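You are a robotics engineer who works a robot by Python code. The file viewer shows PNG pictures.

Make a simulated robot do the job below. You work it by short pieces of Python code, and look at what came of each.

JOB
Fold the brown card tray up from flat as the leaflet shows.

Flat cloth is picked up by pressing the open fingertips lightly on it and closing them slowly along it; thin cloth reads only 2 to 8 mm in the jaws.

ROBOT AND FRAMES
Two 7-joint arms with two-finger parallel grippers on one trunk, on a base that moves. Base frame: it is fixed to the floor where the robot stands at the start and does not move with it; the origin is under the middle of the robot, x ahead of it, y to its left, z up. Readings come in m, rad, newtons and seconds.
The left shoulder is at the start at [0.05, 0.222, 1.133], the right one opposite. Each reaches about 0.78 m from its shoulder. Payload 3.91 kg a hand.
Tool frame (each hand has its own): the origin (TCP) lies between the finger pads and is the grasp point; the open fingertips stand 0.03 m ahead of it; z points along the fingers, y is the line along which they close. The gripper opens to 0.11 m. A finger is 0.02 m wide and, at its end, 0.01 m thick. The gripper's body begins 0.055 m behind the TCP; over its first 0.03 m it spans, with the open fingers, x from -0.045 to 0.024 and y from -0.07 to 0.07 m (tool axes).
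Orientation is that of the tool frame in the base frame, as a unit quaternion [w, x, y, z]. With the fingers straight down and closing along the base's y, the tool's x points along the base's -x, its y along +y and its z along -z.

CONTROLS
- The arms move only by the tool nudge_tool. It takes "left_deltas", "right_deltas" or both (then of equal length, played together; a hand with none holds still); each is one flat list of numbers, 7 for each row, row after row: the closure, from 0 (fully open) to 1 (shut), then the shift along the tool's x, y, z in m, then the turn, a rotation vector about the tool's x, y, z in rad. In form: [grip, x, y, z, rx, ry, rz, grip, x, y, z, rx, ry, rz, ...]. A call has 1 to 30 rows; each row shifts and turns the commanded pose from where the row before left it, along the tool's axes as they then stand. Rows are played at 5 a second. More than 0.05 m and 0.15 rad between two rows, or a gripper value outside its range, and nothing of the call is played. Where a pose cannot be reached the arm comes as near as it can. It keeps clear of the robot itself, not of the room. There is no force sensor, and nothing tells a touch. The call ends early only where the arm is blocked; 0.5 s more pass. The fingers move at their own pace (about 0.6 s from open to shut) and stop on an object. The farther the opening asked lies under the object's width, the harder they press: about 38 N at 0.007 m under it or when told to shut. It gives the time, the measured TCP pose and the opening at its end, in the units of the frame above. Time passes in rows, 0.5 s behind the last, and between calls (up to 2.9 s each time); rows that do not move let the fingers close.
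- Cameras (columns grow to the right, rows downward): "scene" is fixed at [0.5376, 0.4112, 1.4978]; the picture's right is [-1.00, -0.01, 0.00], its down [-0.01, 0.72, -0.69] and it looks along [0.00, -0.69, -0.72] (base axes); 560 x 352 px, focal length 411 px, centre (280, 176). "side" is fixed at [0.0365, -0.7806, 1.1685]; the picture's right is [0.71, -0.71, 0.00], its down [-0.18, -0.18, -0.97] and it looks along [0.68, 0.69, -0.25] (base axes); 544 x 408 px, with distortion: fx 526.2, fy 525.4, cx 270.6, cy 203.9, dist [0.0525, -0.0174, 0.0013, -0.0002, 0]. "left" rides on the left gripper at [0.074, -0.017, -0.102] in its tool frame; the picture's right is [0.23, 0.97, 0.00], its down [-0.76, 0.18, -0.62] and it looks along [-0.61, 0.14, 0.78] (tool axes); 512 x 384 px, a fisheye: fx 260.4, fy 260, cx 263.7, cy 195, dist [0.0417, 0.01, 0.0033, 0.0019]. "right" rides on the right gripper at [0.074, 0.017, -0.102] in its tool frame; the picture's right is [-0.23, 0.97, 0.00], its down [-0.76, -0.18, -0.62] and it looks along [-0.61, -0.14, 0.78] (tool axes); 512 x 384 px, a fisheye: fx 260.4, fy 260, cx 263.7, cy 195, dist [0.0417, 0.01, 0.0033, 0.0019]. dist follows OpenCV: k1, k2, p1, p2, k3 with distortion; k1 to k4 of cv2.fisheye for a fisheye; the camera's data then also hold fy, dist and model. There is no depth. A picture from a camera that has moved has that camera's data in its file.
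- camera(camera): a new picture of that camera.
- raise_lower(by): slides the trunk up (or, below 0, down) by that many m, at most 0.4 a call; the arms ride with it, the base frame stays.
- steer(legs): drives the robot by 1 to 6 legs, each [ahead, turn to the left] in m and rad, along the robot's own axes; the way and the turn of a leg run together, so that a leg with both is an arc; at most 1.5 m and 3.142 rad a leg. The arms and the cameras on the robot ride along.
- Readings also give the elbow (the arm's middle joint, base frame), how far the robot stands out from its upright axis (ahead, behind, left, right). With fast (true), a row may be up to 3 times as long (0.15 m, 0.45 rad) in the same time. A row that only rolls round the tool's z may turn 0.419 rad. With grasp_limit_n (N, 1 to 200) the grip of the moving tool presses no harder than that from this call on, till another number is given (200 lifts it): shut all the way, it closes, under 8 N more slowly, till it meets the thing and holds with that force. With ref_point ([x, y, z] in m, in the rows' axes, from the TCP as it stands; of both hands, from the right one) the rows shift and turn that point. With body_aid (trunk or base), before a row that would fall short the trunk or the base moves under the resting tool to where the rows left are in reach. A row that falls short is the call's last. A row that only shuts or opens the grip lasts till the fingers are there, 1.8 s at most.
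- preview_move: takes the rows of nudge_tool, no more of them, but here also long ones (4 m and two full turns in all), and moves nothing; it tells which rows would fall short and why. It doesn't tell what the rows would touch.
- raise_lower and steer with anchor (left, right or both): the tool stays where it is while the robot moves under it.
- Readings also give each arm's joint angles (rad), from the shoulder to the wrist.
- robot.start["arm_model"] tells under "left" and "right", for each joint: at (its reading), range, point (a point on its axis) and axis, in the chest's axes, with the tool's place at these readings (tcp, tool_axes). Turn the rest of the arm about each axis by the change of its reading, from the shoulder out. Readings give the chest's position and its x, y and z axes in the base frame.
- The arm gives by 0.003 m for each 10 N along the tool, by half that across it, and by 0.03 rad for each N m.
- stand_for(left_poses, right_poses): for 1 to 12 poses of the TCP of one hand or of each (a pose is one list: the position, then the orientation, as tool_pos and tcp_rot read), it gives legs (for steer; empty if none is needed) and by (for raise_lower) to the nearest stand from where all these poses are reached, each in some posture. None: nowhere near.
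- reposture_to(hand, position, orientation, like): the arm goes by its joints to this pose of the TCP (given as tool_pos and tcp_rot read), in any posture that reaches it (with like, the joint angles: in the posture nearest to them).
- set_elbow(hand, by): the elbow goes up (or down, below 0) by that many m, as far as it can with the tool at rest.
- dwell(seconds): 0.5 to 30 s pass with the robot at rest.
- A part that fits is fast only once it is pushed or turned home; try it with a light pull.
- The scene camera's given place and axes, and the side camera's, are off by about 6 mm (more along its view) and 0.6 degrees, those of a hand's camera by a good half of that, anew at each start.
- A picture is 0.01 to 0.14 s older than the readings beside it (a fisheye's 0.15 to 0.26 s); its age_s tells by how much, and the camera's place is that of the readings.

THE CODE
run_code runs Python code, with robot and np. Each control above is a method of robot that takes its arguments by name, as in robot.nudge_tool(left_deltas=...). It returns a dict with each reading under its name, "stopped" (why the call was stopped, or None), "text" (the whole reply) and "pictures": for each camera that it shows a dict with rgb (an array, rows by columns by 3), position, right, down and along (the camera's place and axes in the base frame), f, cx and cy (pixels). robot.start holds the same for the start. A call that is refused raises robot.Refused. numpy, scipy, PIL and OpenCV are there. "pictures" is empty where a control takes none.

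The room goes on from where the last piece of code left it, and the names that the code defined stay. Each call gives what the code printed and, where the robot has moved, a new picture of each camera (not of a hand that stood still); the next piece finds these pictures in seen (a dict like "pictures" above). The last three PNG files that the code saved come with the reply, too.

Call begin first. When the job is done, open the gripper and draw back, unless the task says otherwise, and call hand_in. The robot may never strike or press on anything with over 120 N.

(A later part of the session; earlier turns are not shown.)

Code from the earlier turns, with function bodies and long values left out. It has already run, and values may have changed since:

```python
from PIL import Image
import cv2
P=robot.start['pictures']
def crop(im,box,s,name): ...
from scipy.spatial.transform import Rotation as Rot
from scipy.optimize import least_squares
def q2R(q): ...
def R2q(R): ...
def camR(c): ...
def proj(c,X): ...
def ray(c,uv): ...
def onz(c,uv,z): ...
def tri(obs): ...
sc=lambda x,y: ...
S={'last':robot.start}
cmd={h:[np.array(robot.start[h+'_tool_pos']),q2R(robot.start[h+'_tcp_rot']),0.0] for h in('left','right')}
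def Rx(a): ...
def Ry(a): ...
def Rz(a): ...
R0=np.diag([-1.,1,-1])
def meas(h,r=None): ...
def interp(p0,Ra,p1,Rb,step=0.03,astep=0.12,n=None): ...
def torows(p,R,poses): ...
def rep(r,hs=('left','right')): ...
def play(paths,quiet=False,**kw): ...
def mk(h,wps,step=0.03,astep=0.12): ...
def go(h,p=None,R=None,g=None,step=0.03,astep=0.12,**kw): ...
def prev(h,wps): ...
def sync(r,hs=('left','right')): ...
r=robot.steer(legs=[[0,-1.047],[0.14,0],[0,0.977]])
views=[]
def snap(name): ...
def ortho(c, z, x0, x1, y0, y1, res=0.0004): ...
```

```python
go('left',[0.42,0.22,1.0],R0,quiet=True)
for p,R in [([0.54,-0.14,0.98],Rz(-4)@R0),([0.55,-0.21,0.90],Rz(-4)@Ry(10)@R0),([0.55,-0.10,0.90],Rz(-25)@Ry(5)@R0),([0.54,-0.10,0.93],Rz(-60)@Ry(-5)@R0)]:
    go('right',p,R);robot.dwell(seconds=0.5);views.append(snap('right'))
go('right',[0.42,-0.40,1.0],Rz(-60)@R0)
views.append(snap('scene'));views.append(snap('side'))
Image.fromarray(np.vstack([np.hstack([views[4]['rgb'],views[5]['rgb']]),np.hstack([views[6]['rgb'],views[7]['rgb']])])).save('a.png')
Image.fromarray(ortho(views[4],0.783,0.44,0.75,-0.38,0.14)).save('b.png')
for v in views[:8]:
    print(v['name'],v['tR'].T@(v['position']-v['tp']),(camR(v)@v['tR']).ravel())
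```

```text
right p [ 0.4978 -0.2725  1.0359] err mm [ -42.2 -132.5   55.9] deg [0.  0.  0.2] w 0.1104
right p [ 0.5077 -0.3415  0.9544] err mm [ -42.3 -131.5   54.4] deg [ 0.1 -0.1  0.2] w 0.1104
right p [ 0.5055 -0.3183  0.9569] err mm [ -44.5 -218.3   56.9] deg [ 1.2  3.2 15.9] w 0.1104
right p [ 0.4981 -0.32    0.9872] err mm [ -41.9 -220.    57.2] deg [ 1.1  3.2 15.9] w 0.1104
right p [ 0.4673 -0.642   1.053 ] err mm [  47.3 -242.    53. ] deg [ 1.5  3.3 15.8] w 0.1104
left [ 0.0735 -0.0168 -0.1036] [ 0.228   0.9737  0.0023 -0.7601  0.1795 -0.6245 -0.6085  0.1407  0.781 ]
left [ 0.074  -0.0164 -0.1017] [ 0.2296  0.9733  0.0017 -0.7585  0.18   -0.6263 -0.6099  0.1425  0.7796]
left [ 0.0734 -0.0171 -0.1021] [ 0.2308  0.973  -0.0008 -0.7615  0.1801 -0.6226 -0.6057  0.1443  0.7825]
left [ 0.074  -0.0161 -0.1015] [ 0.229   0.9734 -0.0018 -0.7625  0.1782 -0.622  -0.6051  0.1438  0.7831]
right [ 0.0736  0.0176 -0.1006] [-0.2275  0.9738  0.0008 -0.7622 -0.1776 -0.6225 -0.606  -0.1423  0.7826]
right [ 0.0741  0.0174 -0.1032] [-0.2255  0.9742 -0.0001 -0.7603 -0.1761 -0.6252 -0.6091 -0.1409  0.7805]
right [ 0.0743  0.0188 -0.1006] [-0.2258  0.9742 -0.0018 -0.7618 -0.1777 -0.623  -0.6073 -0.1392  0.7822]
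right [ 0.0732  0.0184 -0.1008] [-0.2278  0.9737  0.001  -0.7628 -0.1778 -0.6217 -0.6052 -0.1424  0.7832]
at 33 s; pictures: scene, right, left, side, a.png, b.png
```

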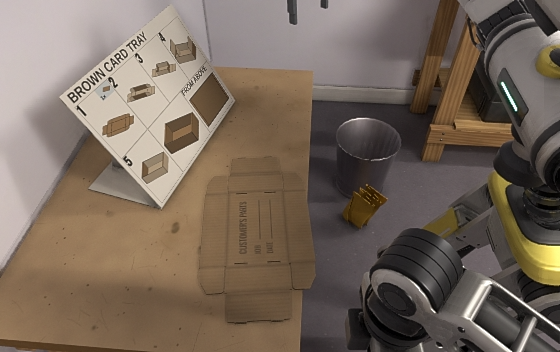

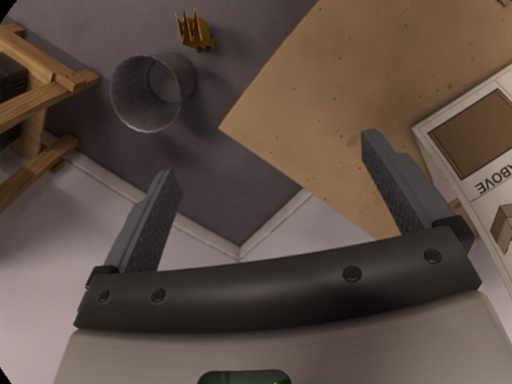

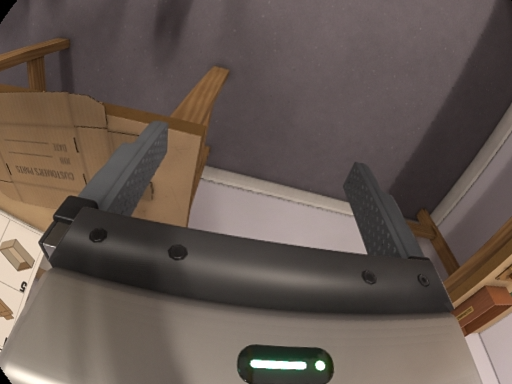

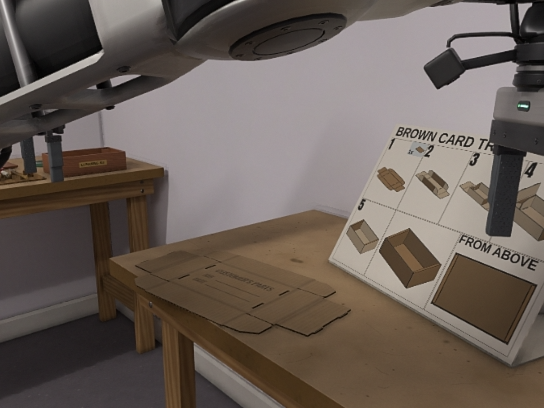

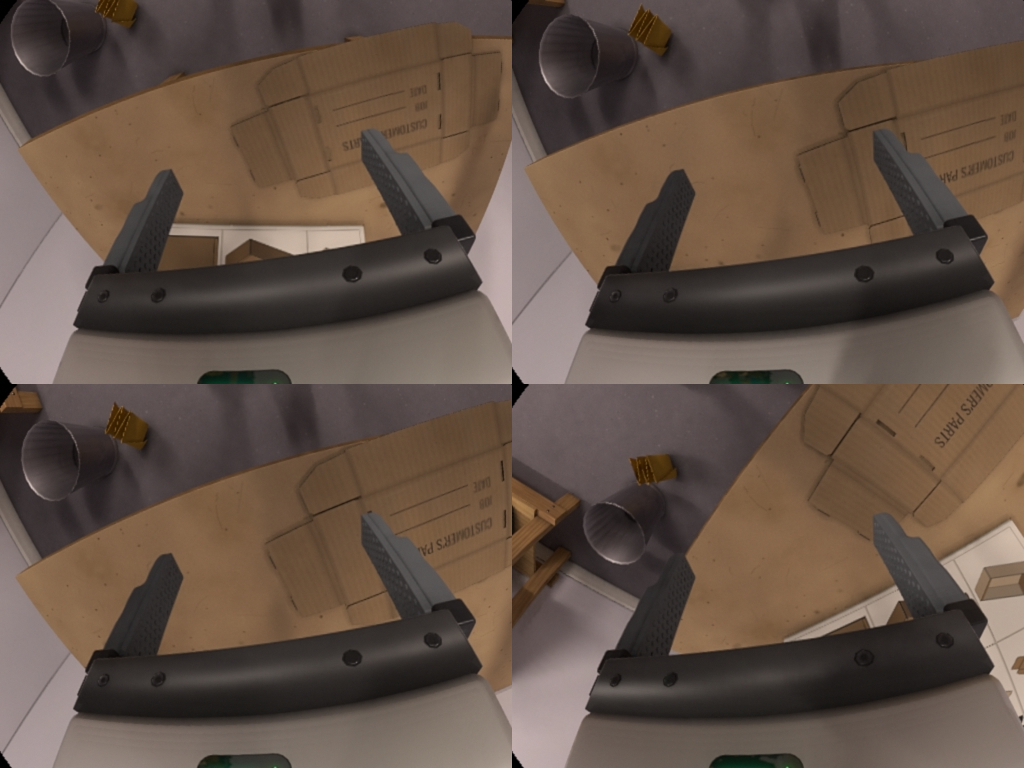

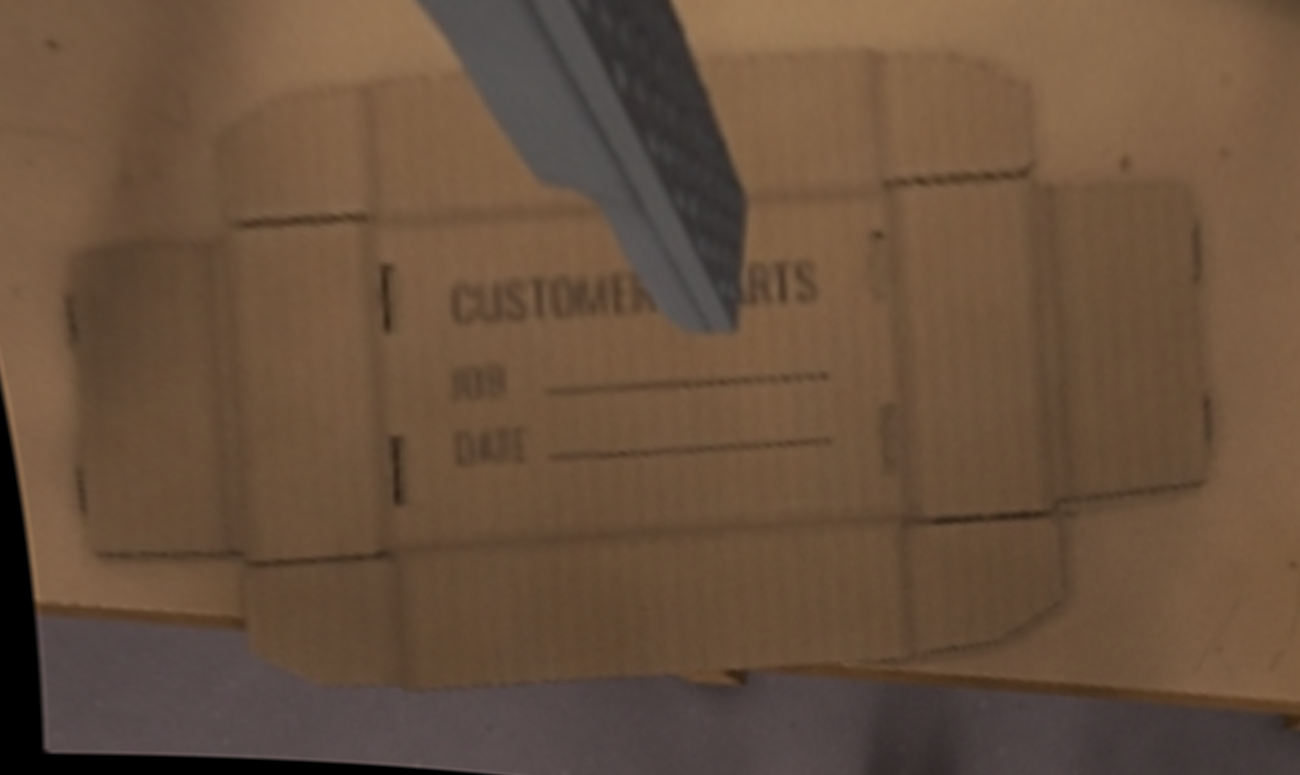

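```python
print(S['last']['text'])
sync(S['last'],('right',))
class Short(Exception): pass
def play(paths,quiet=False,tol=0.008,**kw):
    n=max(len(v) for v in paths.values())
    paths={h:list(v)+[v[-1]]*(n-len(v)) for h,v in paths.items()}
    for i in range(0,n,30):
        a={h+'_deltas':torows(cmd[h][0],cmd[h][1],v[i:i+30]) for h,v in paths.items()}
        r=robot.nudge_tool(**a,**kw);S['last']=r
        for h,v in paths.items(): cmd[h]=list(v[i:i+30][-1])
        bad=bool(r['stopped']) or 'short' in r['text']
        for h in paths:
            p,R=meas(h,r)
            if np.linalg.norm(p-cmd[h][0])>tol or Rot.from_matrix(R@cmd[h][1].T).magnitude()>0.06: bad=True
        if bad:
            print(r['text']);rep(r,paths.keys());sync(r,paths.keys());raise Short()
    if not quiet: rep(r,paths.keys())
    return r
AM=robot.start['arm_model']
def fk(h,q,full=False):
    m=AM[h];R=np.eye(3);t=np.zeros(3);pts=[];axs=[]
    for i in range(7):
        a=np.array(m['axis'][i]);p=np.array(m['point'][i]);pts.append(R@p+t);axs.append(R@a)
        Ri=Rot.from_rotvec(a/np.linalg.norm(a)*(q[i]-m['at'][i])).as_matrix()
        t=t+R@(p-Ri@p);R=R@Ri
    C=np.array(S['last']['chest axes']).T;c=np.array(S['last']['chest position'])+np.array([0,0,S.get('dz',0)])
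    p=C@(R@np.array(m['tcp'])+t)+c;Rt=C@R@np.array(m['tool_axes']).T
    if full: return p,Rt,[C@x+c for x in pts],[C@x for x in axs]
    return p,Rt
def ik(h,p,R,q0,it=60,center=0.05):
    rg=np.array(AM[h]['range']);q=np.array(q0,float);mid=rg.mean(1);hw=(rg[:,1]-rg[:,0])/2
    for k in range(it):
        p1,R1,pts,axs=fk(h,q,True)
        e=np.r_[p-p1,0.3*Rot.from_matrix(R@R1.T).as_rotvec()]
        J=np.array([np.r_[np.cross(a,p1-x),0.3*a] for a,x in zip(axs,pts)]).T
        Ji=J.T@np.linalg.inv(J@J.T+1e-4*np.eye(6));u=(q-mid)/hw
        dq=Ji@e+(np.eye(7)-Ji@J)@(-center*u**3*4 if k<it-8 else 0*u)
        dq*=min(1,0.4/(np.abs(dq).max()+1e-9));q=np.clip(q+dq,rg[:,0]+0.02,rg[:,1]-0.02)
    return q,np.linalg.norm(e),np.minimum(q-rg[:,0],rg[:,1]-q).min()
def iks(h,p,R,n=14,show=True):
    rg=np.array(AM[h]['range']);rs=np.random.RandomState(0);out=[]
    for i in range(n):
        q,e,m=ik(h,np.array(p),R,rg[:,0]+rs.rand(7)*(rg[:,1]-rg[:,0]))
        if e<2e-3 and not any(np.abs(q-o[0]).max()<0.4 for o in out): out.append((q,m))
    out.sort(key=lambda o:-o[1])
    if show:
        for q,m in out: print(np.round(q,2),'margin %.2f'%m,'elbow',np.round(fk(h,q,True)[2][3],2))
    return out
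for h in('left','right'): print(fk(h,S['last'][h+'_joint angles'])[0],meas(h)[0])
for yaw in (0,90,180,-90):
    print('right down yaw',yaw);iks('right',[0.55,-0.18,0.83],Rz(yaw)@R0)
```

```text
t: 32.9
left_tool_pos: [0.4187, 0.221, 1.0004]
left_tcp_rot: [0.001, 0.001, 1.0, -0.001]
left_gripper_width: 0.11
left_joint angles: [1.845, 1.517, -1.634, 2.147, -1.443, 1.735, -2.429]
left_elbow: [0.1905, 0.3913, 1.1406]
right_tool_pos: [0.4673, -0.642, 1.053]
right_tcp_rot: [-0.031, 0.376, 0.926, -0.003]
right_gripper_width: 0.1104
right_joint angles: [-0.764, 2.018, 0.77, 1.283, -1.239, 1.679, -2.407]
right_elbow: [0.1944, -0.6165, 1.2228]
right joints allow a turn about the tool's z of: [5.76, -0.524]
trunk travel left (down, up): [-0.374, 0.108]
robot x, y, heading: [0.0713, -0.1237, -0.07]
stands out: [0.495, 0.293, 0.58, 0.553]
chest position: [0.0701, -0.1218, 1.1323]
chest axes: [[0.9975, -0.0708, 0.0001], [0.0708, 0.9975, -0.0001], [0.0, 0.0001, 1.0]]
[0.4198 0.2187 1.0015] [0.4187 0.221  1.0004]
[ 0.4685 -0.6431  1.0545] [ 0.4673 -0.642   1.053 ]
right down yaw 0
[ 1.44  0.21 -1.76  1.31 -1.64  1.33 -2.1 ] margin 0.62 elbow [ 0.39 -0.41  1.09]
[ 1.25  0.22 -1.47  1.31  1.26 -1.52  1.01] margin 0.49 elbow [ 0.38 -0.41  1.04]
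right down yaw 90
[ 1.24  0.22 -1.45  1.31  1.24 -1.53 -0.57] margin 0.48 elbow [ 0.38 -0.41  1.04]
[ 1.37  0.22 -1.66  1.31 -1.73  1.4   2.61] margin 0.39 elbow [ 0.39 -0.41  1.07]
right down yaw 180
[ 1.42  0.22 -1.73  1.31 -1.67  1.35  1.04] margin 0.62 elbow [ 0.39 -0.41  1.09]
[ 1.3   0.22 -1.55  1.31  1.33 -1.47 -2.12] margin 0.54 elbow [ 0.38 -0.41  1.05]
right down yaw -90
[ 1.43  0.22 -1.74  1.31 -1.66  1.34 -0.53] margin 0.62 elbow [ 0.39 -0.41  1.09]
[ 1.2   0.21 -1.38  1.31  1.19 -1.57  2.56] margin 0.44 elbow [ 0.38 -0.41  1.03]
[ 0.93  0.1  -0.96  1.31  0.79 -1.82  2.4 ] margin 0.19 elbow [ 0.35 -0.38  0.96]
at 33 s; pictures: none, as the robot has not moved
```

```python
def repo(h,p,R,like):
    r=robot.reposture_to(hand=h,position=list(map(float,p)),orientation=list(map(float,R2q(R))),like=list(map(float,like)));S['last']=r
    cmd[h]=[np.array(p,float),R,cmd[h][2]];rep(r,[h]);print(r[h+'_joint angles'])
    if np.linalg.norm(meas(h)[0]-p)>0.005: print(r['text']);sync(r,[h]);raise Short()
    return r
go('right',[0.42,-0.50,1.10],Rz(-45)@R0)
q,e,m=ik('right',np.array([0.45,-0.36,1.05]),Rz(-45)@R0,[1.43,0.22,-1.74,1.31,-1.66,1.34,-1.3]);print(q,e,m)
repo('right',[0.45,-0.36,1.05],Rz(-45)@R0,q)
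```

```text
right p [ 0.4223 -0.4995  1.0988] err mm [ 2.3  0.5 -1.2] deg [-0.5  0.2 -0. ] w 0.1104
[ 1.8846  0.9206 -1.5861  1.9492 -1.306   1.7169 -1.3801] 3.5748087356435843e-16 0.29024038418887876
right p [ 0.4501 -0.3602  1.0497] err mm [ 0.1 -0.2 -0.3] deg [-0.1  0.  -0. ] w 0.1104
[1.826, 0.922, -1.525, 1.951, -1.333, 1.744, -1.372]
at 40 s; pictures: scene, right, side
```

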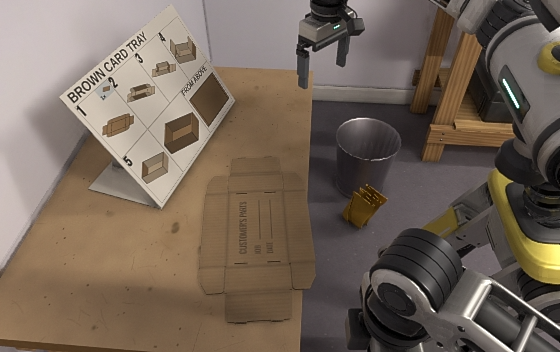

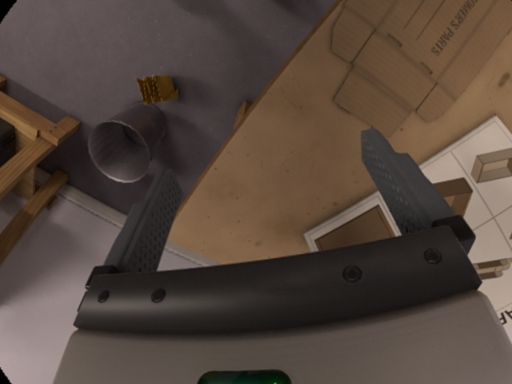

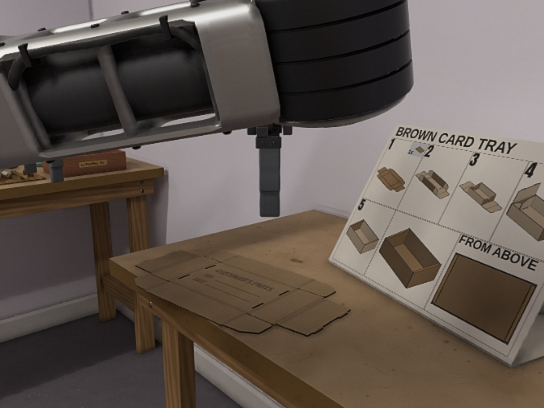

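```python
for p,R in [([0.56,-0.14,0.96],Rz(-4)@R0),([0.56,-0.20,0.89],Rz(10)@Ry(10)@R0),([0.58,-0.12,0.90],Rz(-90)@Ry(0)@R0),([0.58,-0.12,0.92],Rz(-170)@Ry(10)@R0)]:
    go('right',p,R);robot.dwell(seconds=0.5);views.append(snap('right'))
go('right',[0.50,-0.25,0.98],Rz(-90)@R0,quiet=True)
go('right',[0.42,-0.40,1.0],Rz(-90)@R0)
for p,R in [([0.58,-0.10,0.90],Rz(90)@Ry(0)@R0),([0.58,-0.11,0.92],Rz(170)@Ry(10)@R0)]:
    go('left',p,R);robot.dwell(seconds=0.5);views.append(snap('left'))
go('left',[0.50,0.05,0.98],Rz(90)@R0,quiet=True)
go('left',[0.42,0.22,1.0],Rz(90)@R0)
Image.fromarray(np.vstack([np.hstack([v['rgb'] for v in views[10:13]]),np.hstack([v['rgb'] for v in views[13:16]])])).save('a.png')
print(S['last']['text'])
```

```text
right p [ 0.5588 -0.139   0.961 ] err mm [-1.2  1.   1. ] deg [-0.3  0.1  0.1] w 0.1104
right p [ 0.5612 -0.2001  0.8904] err mm [ 1.2 -0.1  0.4] deg [-0.  -0.1  0.3] w 0.1104
right p [ 0.5788 -0.1199  0.8997] err mm [-1.2  0.1 -0.3] deg [-0.2 -0.2 -0.2] w 0.1104
right p [ 0.5796 -0.1198  0.9198] err mm [-0.4  0.2 -0.2] deg [ 0.  -0.1  0.1] w 0.1104
right p [ 0.4206 -0.3988  1.0004] err mm [0.6 1.2 0.4] deg [ 0.2 -0.2  0.1] w 0.1104
left p [ 0.5792 -0.101   0.9014] err mm [-0.8 -1.   1.4] deg [0.2 0.  0.2] w 0.11
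left p [ 0.5789 -0.1106  0.9207] err mm [-1.1 -0.6  0.7] deg [-0.2  0.   0.2] w 0.11
left p [0.4181 0.2212 0.9996] err mm [-1.9  1.2 -0.4] deg [-0.2 -0.2  0.2] w 0.11
t: 67.6
left_tool_pos: [0.4181, 0.2212, 0.9996]
left_tcp_rot: [0.0, 0.708, -0.706, 0.002]
left_gripper_width: 0.11
left_joint angles: [1.693, 1.524, -1.484, 2.149, -1.45, 1.74, -0.864]
left_elbow: [0.1879, 0.3895, 1.138]
right_tool_pos: [0.4207, -0.3991, 1.0004]
right_tcp_rot: [-0.001, 0.706, 0.708, 0.001]
right_gripper_width: 0.1104
right_joint angles: [1.759, 1.121, -1.583, 2.101, -1.419, 1.663, -0.656]
right_elbow: [0.2293, -0.6156, 1.1597]
left joints allow a turn about the tool's z of: [2.094, -3.84]
trunk travel left (down, up): [-0.376, 0.106]
robot x, y, heading: [0.0713, -0.1237, -0.07]
stands out: [0.44, 0.293, 0.58, 0.543]
chest position: [0.0702, -0.1205, 1.1329]
chest axes: [[0.9975, -0.0709, -0.0001], [0.0709, 0.9975, 0.0001], [0.0001, -0.0001, 1.0]]
at 68 s; pictures: scene, right, left, side, a.png
```

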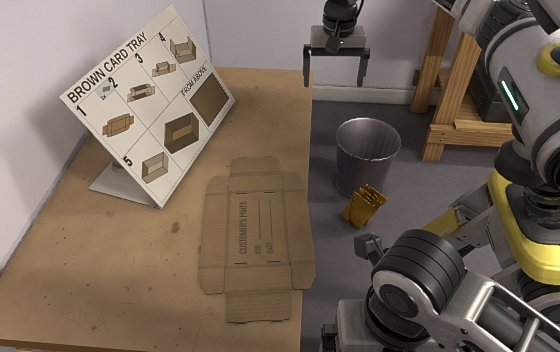

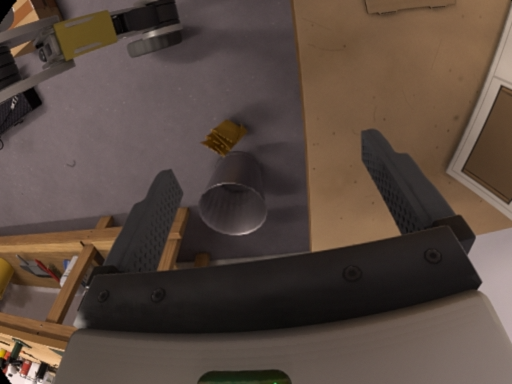

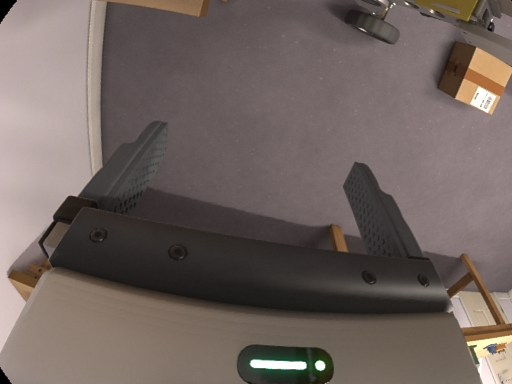

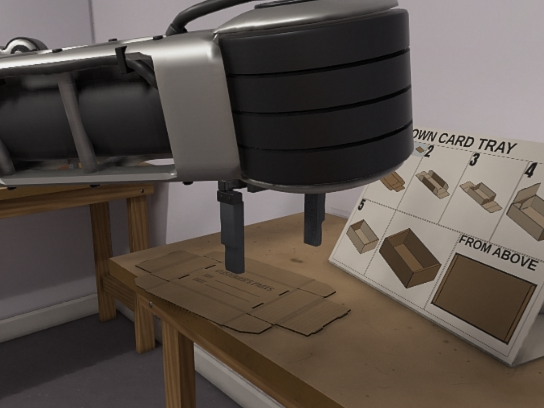

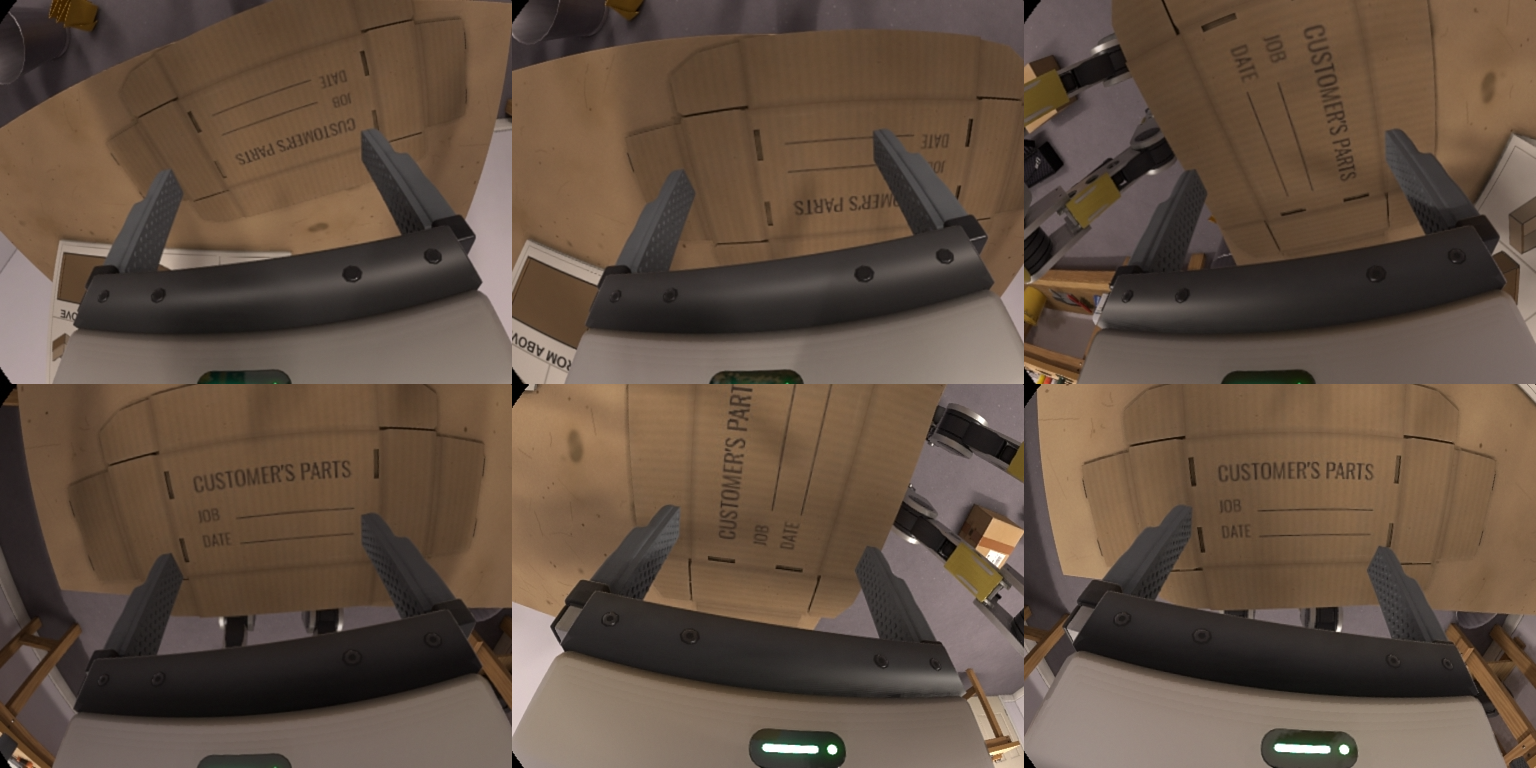

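```python
NOM={}
for h in('left','right'):
    vs=[v for v in views if v['name']==h]
    NOM[h]=(np.mean([v['tR'].T@(v['position']-v['tp']) for v in vs],0),Rot.from_matrix([camR(v)@v['tR'] for v in vs]).mean().as_matrix())
print(NOM)
CAL={k:np.zeros(6) for k in('left','right','scene','side')}
def fix(v,cal=None,dp=None):
    k=v['name'];x=(cal or CAL)[k];c=dict(v)
    if k in NOM:
        # average of the two noisy readings of the pose
        tR2=camR(v).T@NOM[k][1];tp2=v['position']-tR2@NOM[k][0]
        tR=Rot.from_matrix([tR2,v['tR']]).mean().as_matrix();tp=(tp2+v['tp'])/2
        if dp is not None: tp=tp+dp[:3];tR=Rot.from_rotvec(dp[3:]).as_matrix()@tR
        c['position']=tp+tR@(NOM[k][0]+x[:3]);M=Rot.from_rotvec(x[3:]).as_matrix()@NOM[k][1]@tR.T
    else:
        c['position']=v['position']+x[:3];M=Rot.from_rotvec(x[3:]).as_matrix()@camR(v)
    c['right'],c['down'],c['along']=M;return c
box=(0.44,0.80,-0.40,0.16);res=0.0005
def hp(im):
    g=np.log(im.astype(np.float32).mean(2)+5);return cv2.GaussianBlur(g,(0,0),1.5)-cv2.GaussianBlur(g,(0,0),12)
def match(z,rad):
    O=[hp(ortho(fix(v),z,*box,res)) for v in views];ref=O[15]
    return O
Or=ortho(fix(views[15]),0.783,*box,res);Image.fromarray(Or).save('a.png')
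Image.fromarray(ortho(fix(views[13]),0.783,*box,res)).save('b.png')
```

```text
{'left': (array([ 0.0735, -0.0169, -0.1018]), array([[ 0.228 ,  0.9737,  0.0017],
       [-0.761 ,  0.1793, -0.6235],
       [-0.6074,  0.1409,  0.7818]])), 'right': (array([ 0.0739,  0.018 , -0.1016]), array([[-0.2275,  0.9738,  0.0001],
       [-0.7614, -0.1778, -0.6234],
       [-0.607 , -0.1419,  0.7819]]))}
at 68 s; pictures: a.png, b.png
```

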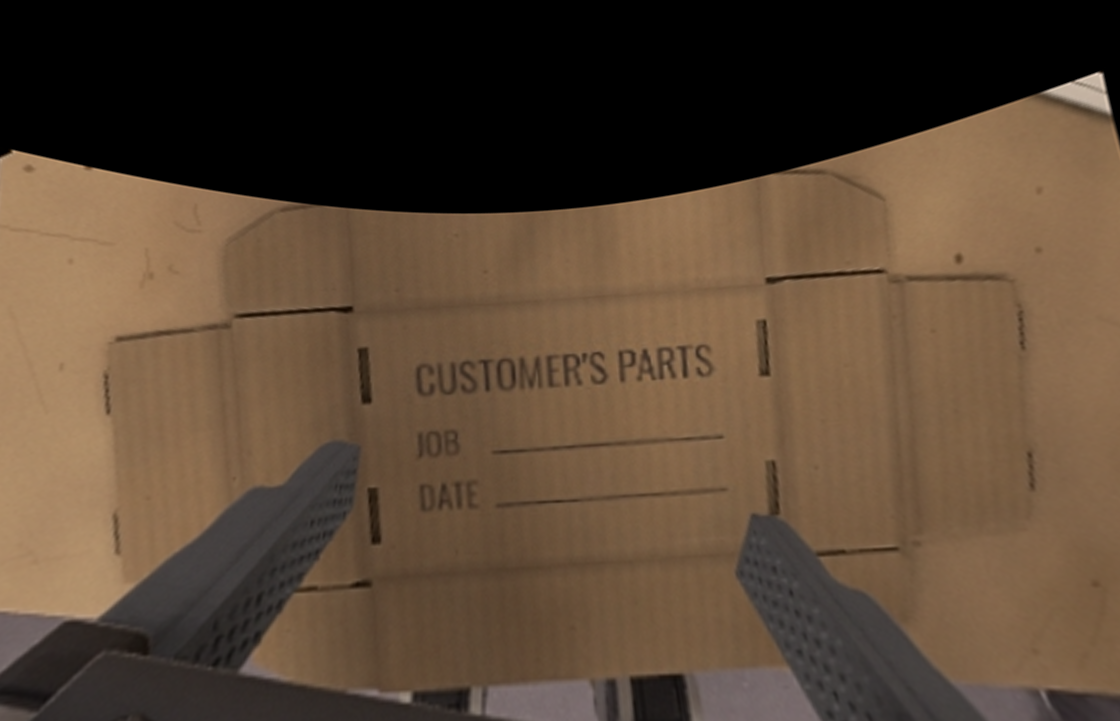

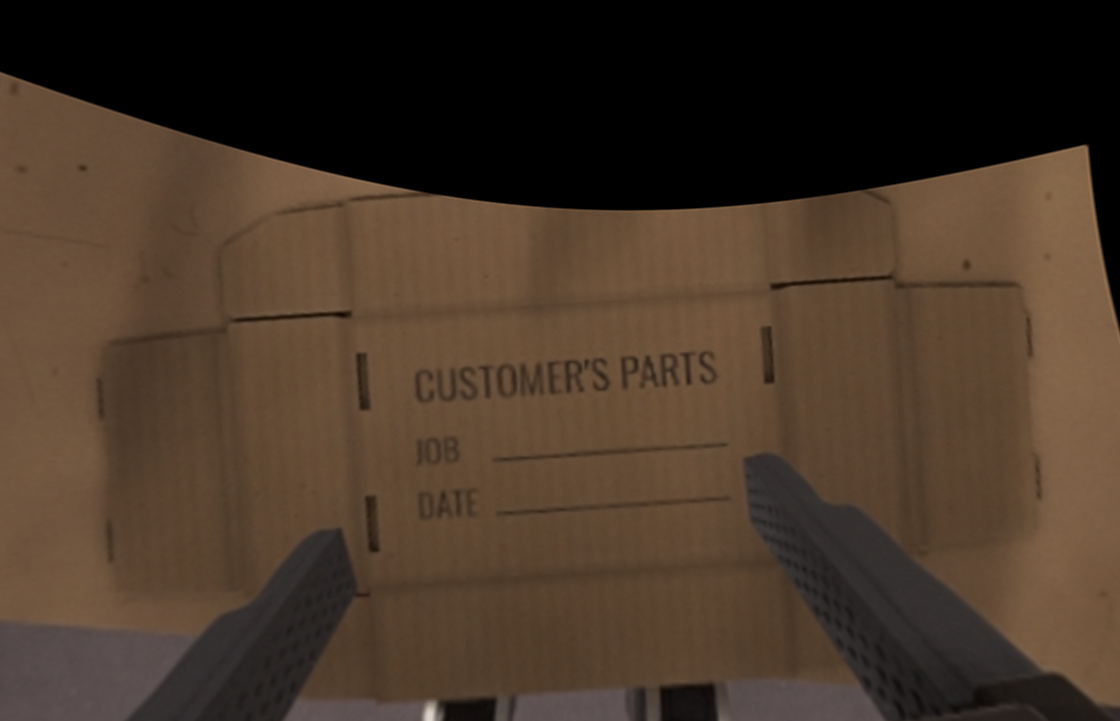

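```python
feat=[(435,378,26,0),(520,373,26,0),(600,368,26,0),(695,360,26,0),(438,443,26,0),(448,496,26,0),(505,478,38,0),(715,463,38,0),(958,258,16,1),(1039,190,14,1),(160,268,30,1)]
def px2w(u,v,z): return np.array([box[1]-v*res,box[3]-u*res,z])
O=[hp(ortho(fix(v),0.785,*box,res)) for v in views];obs=[]
for j,(u,v,w,kind) in enumerate(feat):
    T=O[15][v-w:v+w+1,u-w:u+w+1]
    for i,o in enumerate(O):
        rad=26 if i not in(8,9) else 50
        if u+w+rad>=o.shape[1]: continue
        M=cv2.matchTemplate(o[v-w-rad:v+w+rad+1,u-w-rad:u+w+rad+1],T,cv2.TM_CCOEFF_NORMED)
        _,mx,_,(a,b)=cv2.minMaxLoc(M)
        if mx>(0.65 if i not in(8,9) else 0.5) and 0<a<2*rad and 0<b<2*rad:
            da=0.5*(M[b,a-1]-M[b,a+1])/(M[b,a-1]-2*mx+M[b,a+1]);db=0.5*(M[b-1,a]-M[b+1,a])/(M[b-1,a]-2*mx+M[b+1,a])
            obs.append((i,j,proj(fix(views[i]),px2w(u+a+da-rad,v+b+db-rad,0.785))[0]))
print(len(obs),[sum(o[0]==i for o in obs) for i in range(16)])
names=['left','right','scene','side'];nf=len(feat)
def unpack(x):
    cal={k:x[6*i:6*i+6] for i,k in enumerate(names)};zs=x[24:26];xy=x[26:26+2*nf].reshape(-1,2);dp=x[26+2*nf:].reshape(-1,6)
    return cal,zs,xy,dp
def resid(x):
    cal,zs,xy,dp=unpack(x);cs=[fix(v,cal,dp[i]) for i,v in enumerate(views)];out=[]
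    for i,j,uv in obs: out+=list((proj(cs[i],[*xy[j],zs[feat[j][3]]])[0]-uv)/0.3)
    for k in names:
        s=0.6 if k in NOM else 1.2
        out+=list(cal[k][:3]/(0.004*s))+list(cal[k][3:]/(0.007*s))
    out+=list((dp[:,:3]/0.0006).ravel())+list((dp[:,3:]/0.0018).ravel())+[(zs[0]-zs[1]-0.003)/0.001]
    return np.array(out)
x0=np.r_[np.zeros(24),0.785,0.782,np.array([px2w(f[0],f[1],0)[:2] for f in feat]).ravel(),np.zeros(96)]
sol=least_squares(resid,x0,loss='soft_l1',x_scale=0.001,max_nfev=25)
cal,zs,xy,dp=unpack(sol.x);print(cal,zs,np.sqrt(np.mean(resid(sol.x)[:2*len(obs)]**2))*0.3)
C=np.linalg.inv(sol.jac.T@sol.jac);print(np.sqrt(np.diag(C))[:28])
CAL=cal
```

```text
78 [8, 8, 1, 6, 1, 1, 1, 0, 11, 3, 1, 1, 8, 11, 6, 11]
{'left': array([ 0.0037,  0.0018,  0.0049, -0.0012,  0.0027, -0.0028]), 'right': array([-0.0115, -0.0022,  0.006 ,  0.004 , -0.0016, -0.004 ]), 'scene': array([-0.005 ,  0.0057,  0.0074, -0.005 , -0.0031, -0.0004]), 'side': array([ 0.0016,  0.0023, -0.0015,  0.0006, -0.0009,  0.0007])} [0.7924 0.7891] 0.8492500589109705
[0.001  0.0009 0.0037 0.0031 0.0023 0.003  0.0019 0.0009 0.0038 0.0042 0.0027 0.0036 0.0047 0.004  0.0068 0.0054 0.005  0.0052 0.0048 0.0047 0.0045
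 0.0053 0.0053 0.0053 0.0037 0.0037 0.0008 0.0005]
at 68 s; pictures: none, as the robot has not moved
```

```python
def rematch(zs,xy,rad0=30):
    O=[hp(ortho(fix(v),zs[0],*box,res)) for v in views];obs=[]
    Xs=[px2w(f[0],f[1],0.785) for f in feat]
    for j,(u,v,w,kind) in enumerate(feat):
        u=int(round((box[3]-xy[j][1])/res));v=int(round((box[1]-xy[j][0])/res))
        T=O[15][v-w:v+w+1,u-w:u+w+1]
        for i,o in enumerate(O):
            rad=rad0
            if u+w+rad>=o.shape[1]: continue
            M=cv2.matchTemplate(o[v-w-rad:v+w+rad+1,u-w-rad:u+w+rad+1],T,cv2.TM_CCOEFF_NORMED)
            _,mx,_,(a,b)=cv2.minMaxLoc(M)
            if mx>(0.65 if i not in(8,9) else 0.55) and 0<a<2*rad and 0<b<2*rad:
                da=0.5*(M[b,a-1]-M[b,a+1])/(M[b,a-1]-2*mx+M[b,a+1]);db=0.5*(M[b-1,a]-M[b+1,a])/(M[b-1,a]-2*mx+M[b+1,a])
                obs.append((i,j,proj(fix(views[i]),px2w(u+a+da-rad,v+b+db-rad,zs[0]))[0]))
    return obs
for rad in(30,14):
    obs=rematch(zs,xy,rad);print(len(obs),[sum(o[0]==i for o in obs) for i in range(16)])
    sol=least_squares(resid,sol.x,loss='cauchy',f_scale=2,x_scale=0.001,max_nfev=25)
    cal,zs,xy,dp=unpack(sol.x);CAL=cal;print(cal,zs,np.median(np.abs(resid(sol.x)[:2*len(obs)]))*0.3)
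C=np.linalg.inv(sol.jac.T@sol.jac);print(np.sqrt(np.diag(C))[:28]);print(dp)
```

```text
80 [10, 7, 8, 9, 2, 1, 1, 4, 11, 9, 0, 1, 0, 0, 6, 11]
{'left': array([ 0.0002,  0.0016,  0.0013,  0.0004,  0.0001, -0.0014]), 'right': array([-0.0136, -0.0009,  0.0045,  0.0036, -0.0015,  0.0024]), 'scene': array([-0.0027, -0.0038,  0.002 , -0.005 , -0.0012,  0.0008]), 'side': array([-0.0047, -0.0034,  0.0018,  0.0005,  0.0028, -0.0014])} [0.8013 0.7982] 0.045928535639404806
71 [10, 7, 8, 8, 0, 0, 0, 0, 11, 10, 0, 0, 0, 0, 6, 11]
{'left': array([ 0.0001,  0.0015,  0.0014,  0.001 , -0.0013,  0.001 ]), 'right': array([-0., -0., -0., -0., -0.,  0.]), 'scene': array([-0.0028, -0.0055,  0.0013, -0.0042, -0.0003,  0.0044]), 'side': array([-0.0027, -0.0034,  0.0019,  0.0006,  0.0047,  0.0006])} [0.8017 0.7984] 0.04338060124341326
[0.0007 0.0005 0.0019 0.0026 0.002  0.0025 0.0024 0.0024 0.0024 0.0042 0.0042 0.0042 0.0038 0.0028 0.0038 0.0038 0.0041 0.0044 0.0036 0.0032 0.0034
 0.0033 0.0035 0.0029 0.002  0.0021 0.0004 0.0004]
[[ 0.      0.0001  0.0001 -0.0005 -0.0005  0.0002]
 [ 0.0003  0.0003  0.0004  0.0007  0.0001 -0.0002]
 [-0.0006  0.0002  0.      0.0003  0.0003  0.0012]
 [ 0.0002 -0.0004  0.0001 -0.0002 -0.0003  0.0001]
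 [-0.     -0.     -0.     -0.      0.     -0.    ]
 [ 0.      0.      0.     -0.      0.     -0.    ]
 [ 0.     -0.     -0.      0.     -0.      0.    ]
 [-0.      0.      0.     -0.     -0.      0.    ]
 [-0.     -0.     -0.      0.      0.     -0.    ]
 [-0.     -0.     -0.     -0.     -0.     -0.    ]
 [-0.      0.      0.     -0.      0.     -0.    ]
 [-0.     -0.      0.      0.     -0.      0.    ]
 [-0.      0.      0.      0.      0.      0.    ]
 [-0.     -0.     -0.     -0.      0.     -0.    ]
 [ 0.0001 -0.0002 -0.0003 -0.0002 -0.0001 -0.    ]
 [-0.      0.0001 -0.0003  0.0004  0.     -0.001 ]]
at 68 s; pictures: none, as the robot has not moved
```

```python
for rad in(24,10):
    obs=rematch(zs,xy,rad);print(len(obs),[sum(o[0]==i for o in obs) for i in range(16)])
    sol=least_squares(resid,sol.x,loss='cauchy',f_scale=2,x_scale=0.001,max_nfev=25)
    cal,zs,xy,dp=unpack(sol.x);CAL=cal;print(cal,zs,np.median(np.abs(resid(sol.x)[:2*len(obs)]))*0.3)
C=np.linalg.inv(sol.jac.T@sol.jac);print(np.sqrt(np.diag(C))[:28]);print(np.abs(dp).max(0))
box2=(0.44,0.75,-0.37,0.13)
for n,i in(('a',0),('b',10),('c',13)): Image.fromarray(ortho(fix(views[i],None,dp[i]),zs[0],*box2,0.0004)).save(n+'.png')
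```

```text
131 [9, 7, 8, 8, 10, 8, 8, 3, 11, 10, 9, 5, 8, 10, 6, 11]
{'left': array([ 0.0003,  0.0014, -0.0004,  0.0009, -0.0013, -0.0002]), 'right': array([ 0.0023, -0.0008,  0.0039,  0.0002, -0.0036,  0.0025]), 'scene': array([-0.003 , -0.003 ,  0.0021, -0.0069, -0.0003,  0.0024]), 'side': array([-0.0054, -0.0047,  0.0047,  0.0006,  0.0034,  0.0012])} [0.8033 0.8   ] 0.05741410013391146
125 [8, 7, 8, 8, 9, 8, 8, 3, 10, 8, 9, 5, 8, 9, 6, 11]
{'left': array([ 0.0003,  0.0015, -0.0006,  0.0009, -0.0009,  0.0001]), 'right': array([ 0.0028, -0.0004,  0.0038,  0.0026, -0.0027,  0.0032]), 'scene': array([-0.0019, -0.0068,  0.002 , -0.0037, -0.0013,  0.0037]), 'side': array([-0.003 , -0.0021,  0.0016, -0.0011,  0.0035, -0.0009])} [0.8036 0.8008] 0.040524040580265826
[0.0006 0.0005 0.0016 0.0025 0.0017 0.0019 0.0007 0.0005 0.0016 0.0023 0.0017 0.0018 0.0039 0.0034 0.0039 0.0048 0.0042 0.0044 0.0042 0.0031 0.0038
 0.004  0.0039 0.0043 0.0017 0.0017 0.0003 0.0003]
[0.0008 0.0007 0.0006 0.0009 0.0009 0.0015]
at 68 s; pictures: a.png, b.png, c.png
```

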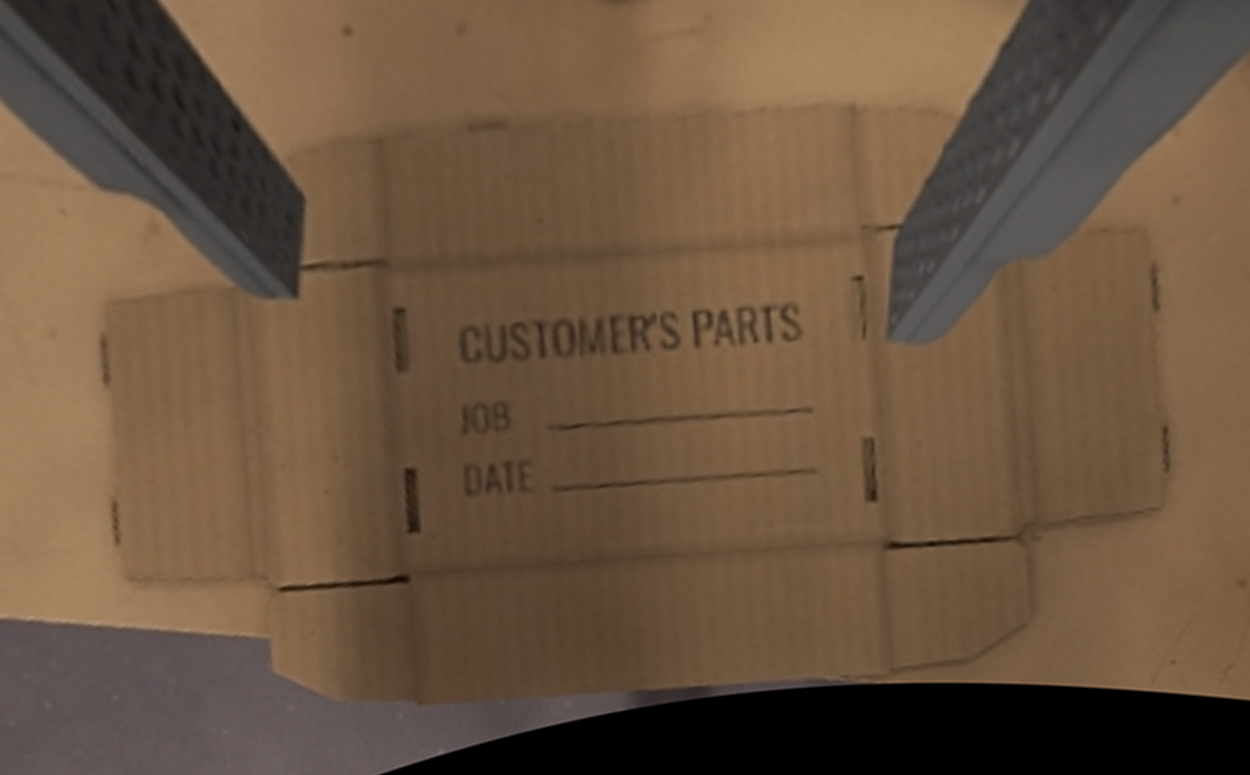

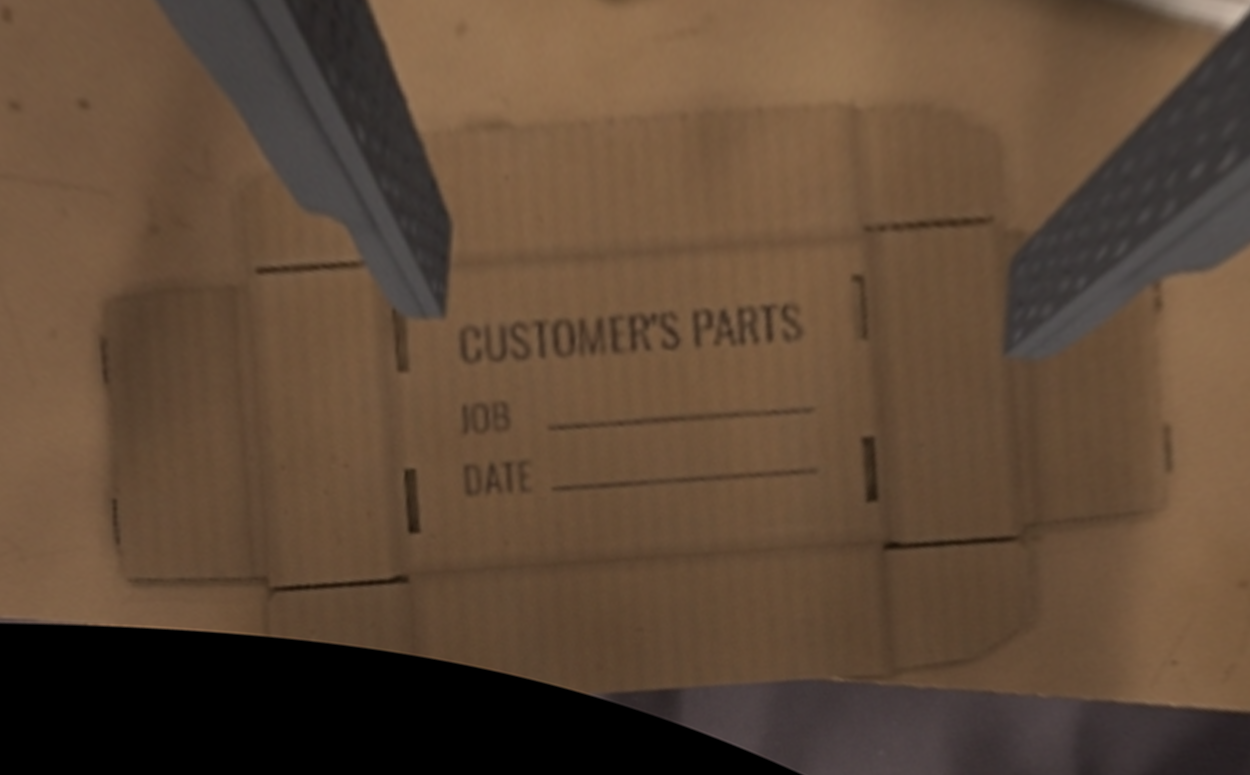

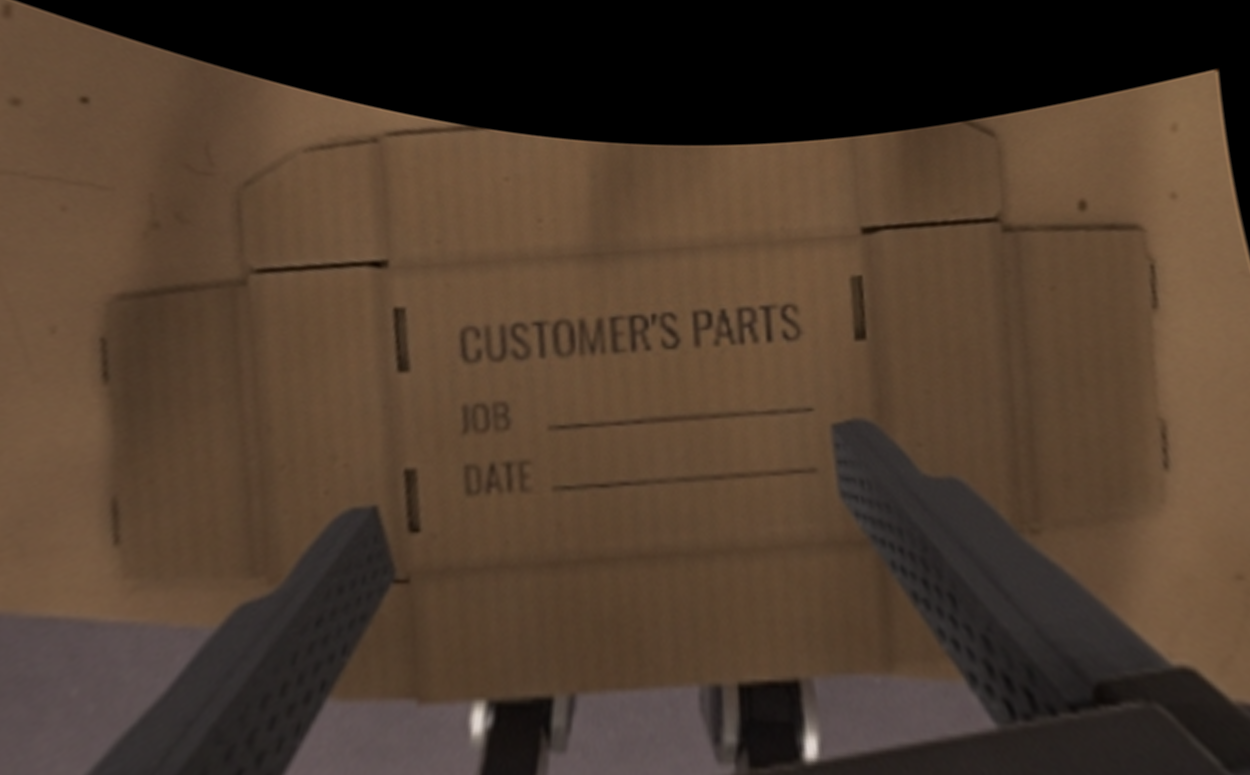

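```python
TA=-4.1;T0=np.array([0.4856,-0.125,0]);RT=Rz(TA)
def W(u,v,z): return T0+RT@np.array([u,v,z])
def toT(p): return RT.T@(np.array(p)-T0)
print('leaflet corners',toT(onz(fix(views[8]),(162,208),0.805)),toT(onz(fix(views[8]),(235.5,101),0.805)))
print('table left edge',toT(onz(fix(views[0]),(477,99),0.8)))
go('left',[0.52,0.0,0.96],Rz(45)@R0,quiet=True)
go('left',[0.5879,-0.125,0.88],Rz(3.7)@R0)
for z in(0.842,0.838,0.836,0.8345,0.833,0.8315,0.830):
    r=go('left',[0.5879,-0.125,z],step=0.01,quiet=True);p=meas('left')[0];print(z,p,round((p[2]-z)*1000,1),fk('left',r['left_joint angles'])[0])
    if p[2]-z>0.003: break
```

```text
leaflet corners [ 0.3125 -0.0198  0.805 ] [ 0.2139 -0.4242  0.805 ]
table left edge [-0.0022  0.2804  0.8   ]
left p [ 0.5866 -0.1255  0.8802] err mm [-1.3 -0.5  0.2] deg [ 0.2 -0.2 -0.3] w 0.11
0.842 [ 0.5865 -0.1246  0.8428] 0.8 [ 0.5871 -0.1251  0.8417]
0.838 [ 0.589  -0.1247  0.8377] -0.3 [ 0.5889 -0.1246  0.8386]
0.836 [ 0.5888 -0.124   0.8364] 0.4 [ 0.5886 -0.1252  0.8365]
0.8345 [ 0.5869 -0.1241  0.8359] 1.4 [ 0.5884 -0.1254  0.8361]
0.833 [ 0.5858 -0.1246  0.8339] 0.9 [ 0.587  -0.1247  0.8322]
0.8315 [ 0.5879 -0.1239  0.8325] 1.0 [ 0.5878 -0.126   0.8329]
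0.83 [ 0.5879 -0.1238  0.8325] 2.5 [ 0.5884 -0.1249  0.8329]
at 76 s; pictures: scene, left, side
```

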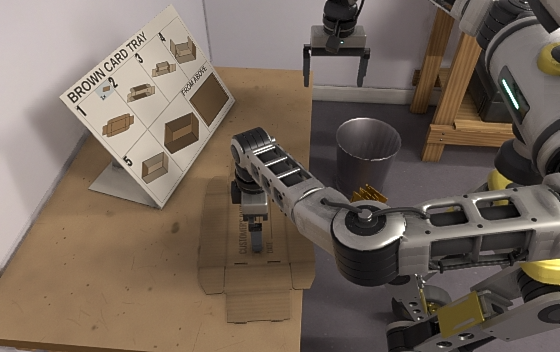

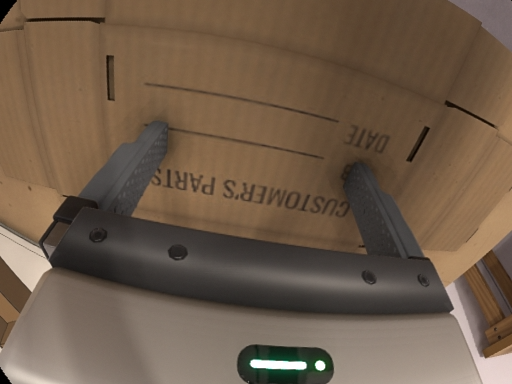

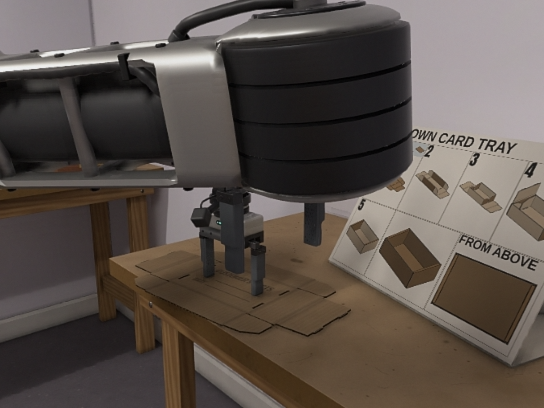

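```python
ZT=0.800
go('left',[0.5879,-0.125,0.831],quiet=True)
go('left',W(0.072,0,0.831),RT@R0,step=0.004,astep=0.02)
go('left',W(0.072,0,0.86),step=0.01,quiet=True)
go('left',W(0.06,0,0.96),RT@R0)
def orthoT(c,z,u0=-0.08,u1=0.22,v0=-0.25,v1=0.25,res=0.0004,grid=True):
    us=np.arange(u1,u0,-res);vs=np.arange(v1,v0,-res);U,V=np.meshgrid(us,vs,indexing='ij')
    X=np.stack([U.ravel(),V.ravel(),np.full(U.size,z)],1)@RT.T+T0
    uv=proj(c,X).astype(np.float32)
    im=cv2.remap(c['rgb'],uv[:,0].reshape(U.shape),uv[:,1].reshape(U.shape),cv2.INTER_CUBIC)
    im=np.clip(im*1.35,0,255).astype(np.uint8)
    if grid:
        for u in np.arange(np.ceil(u0/0.05)*0.05,u1,0.05):
            for v in np.arange(np.ceil(v0/0.05)*0.05,v1,0.05):
                cv2.drawMarker(im,(int(round((v1-v)/res)),int(round((u1-u)/res))),(0,255,255) if abs(u)+abs(v)>1e-6 else (255,0,0),cv2.MARKER_CROSS,7,1)
    return im
def look(name):
    if name in NOM: S['last']=robot.dwell(seconds=0.5)
    return fix(snap(name))
c=look('left');Image.fromarray(orthoT(c,0.803)).save('a.png')
```

```text
left p [ 0.5578 -0.1309  0.8337] err mm [ 0.4 -0.8  2.7] deg [-0.  -0.1 -0. ] w 0.1099
left p [ 0.5445 -0.1298  0.9622] err mm [-0.9 -0.5  2.2] deg [-0.  -0.1  0.1] w 0.11
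at 81 s; pictures: scene, left, side, a.png
```

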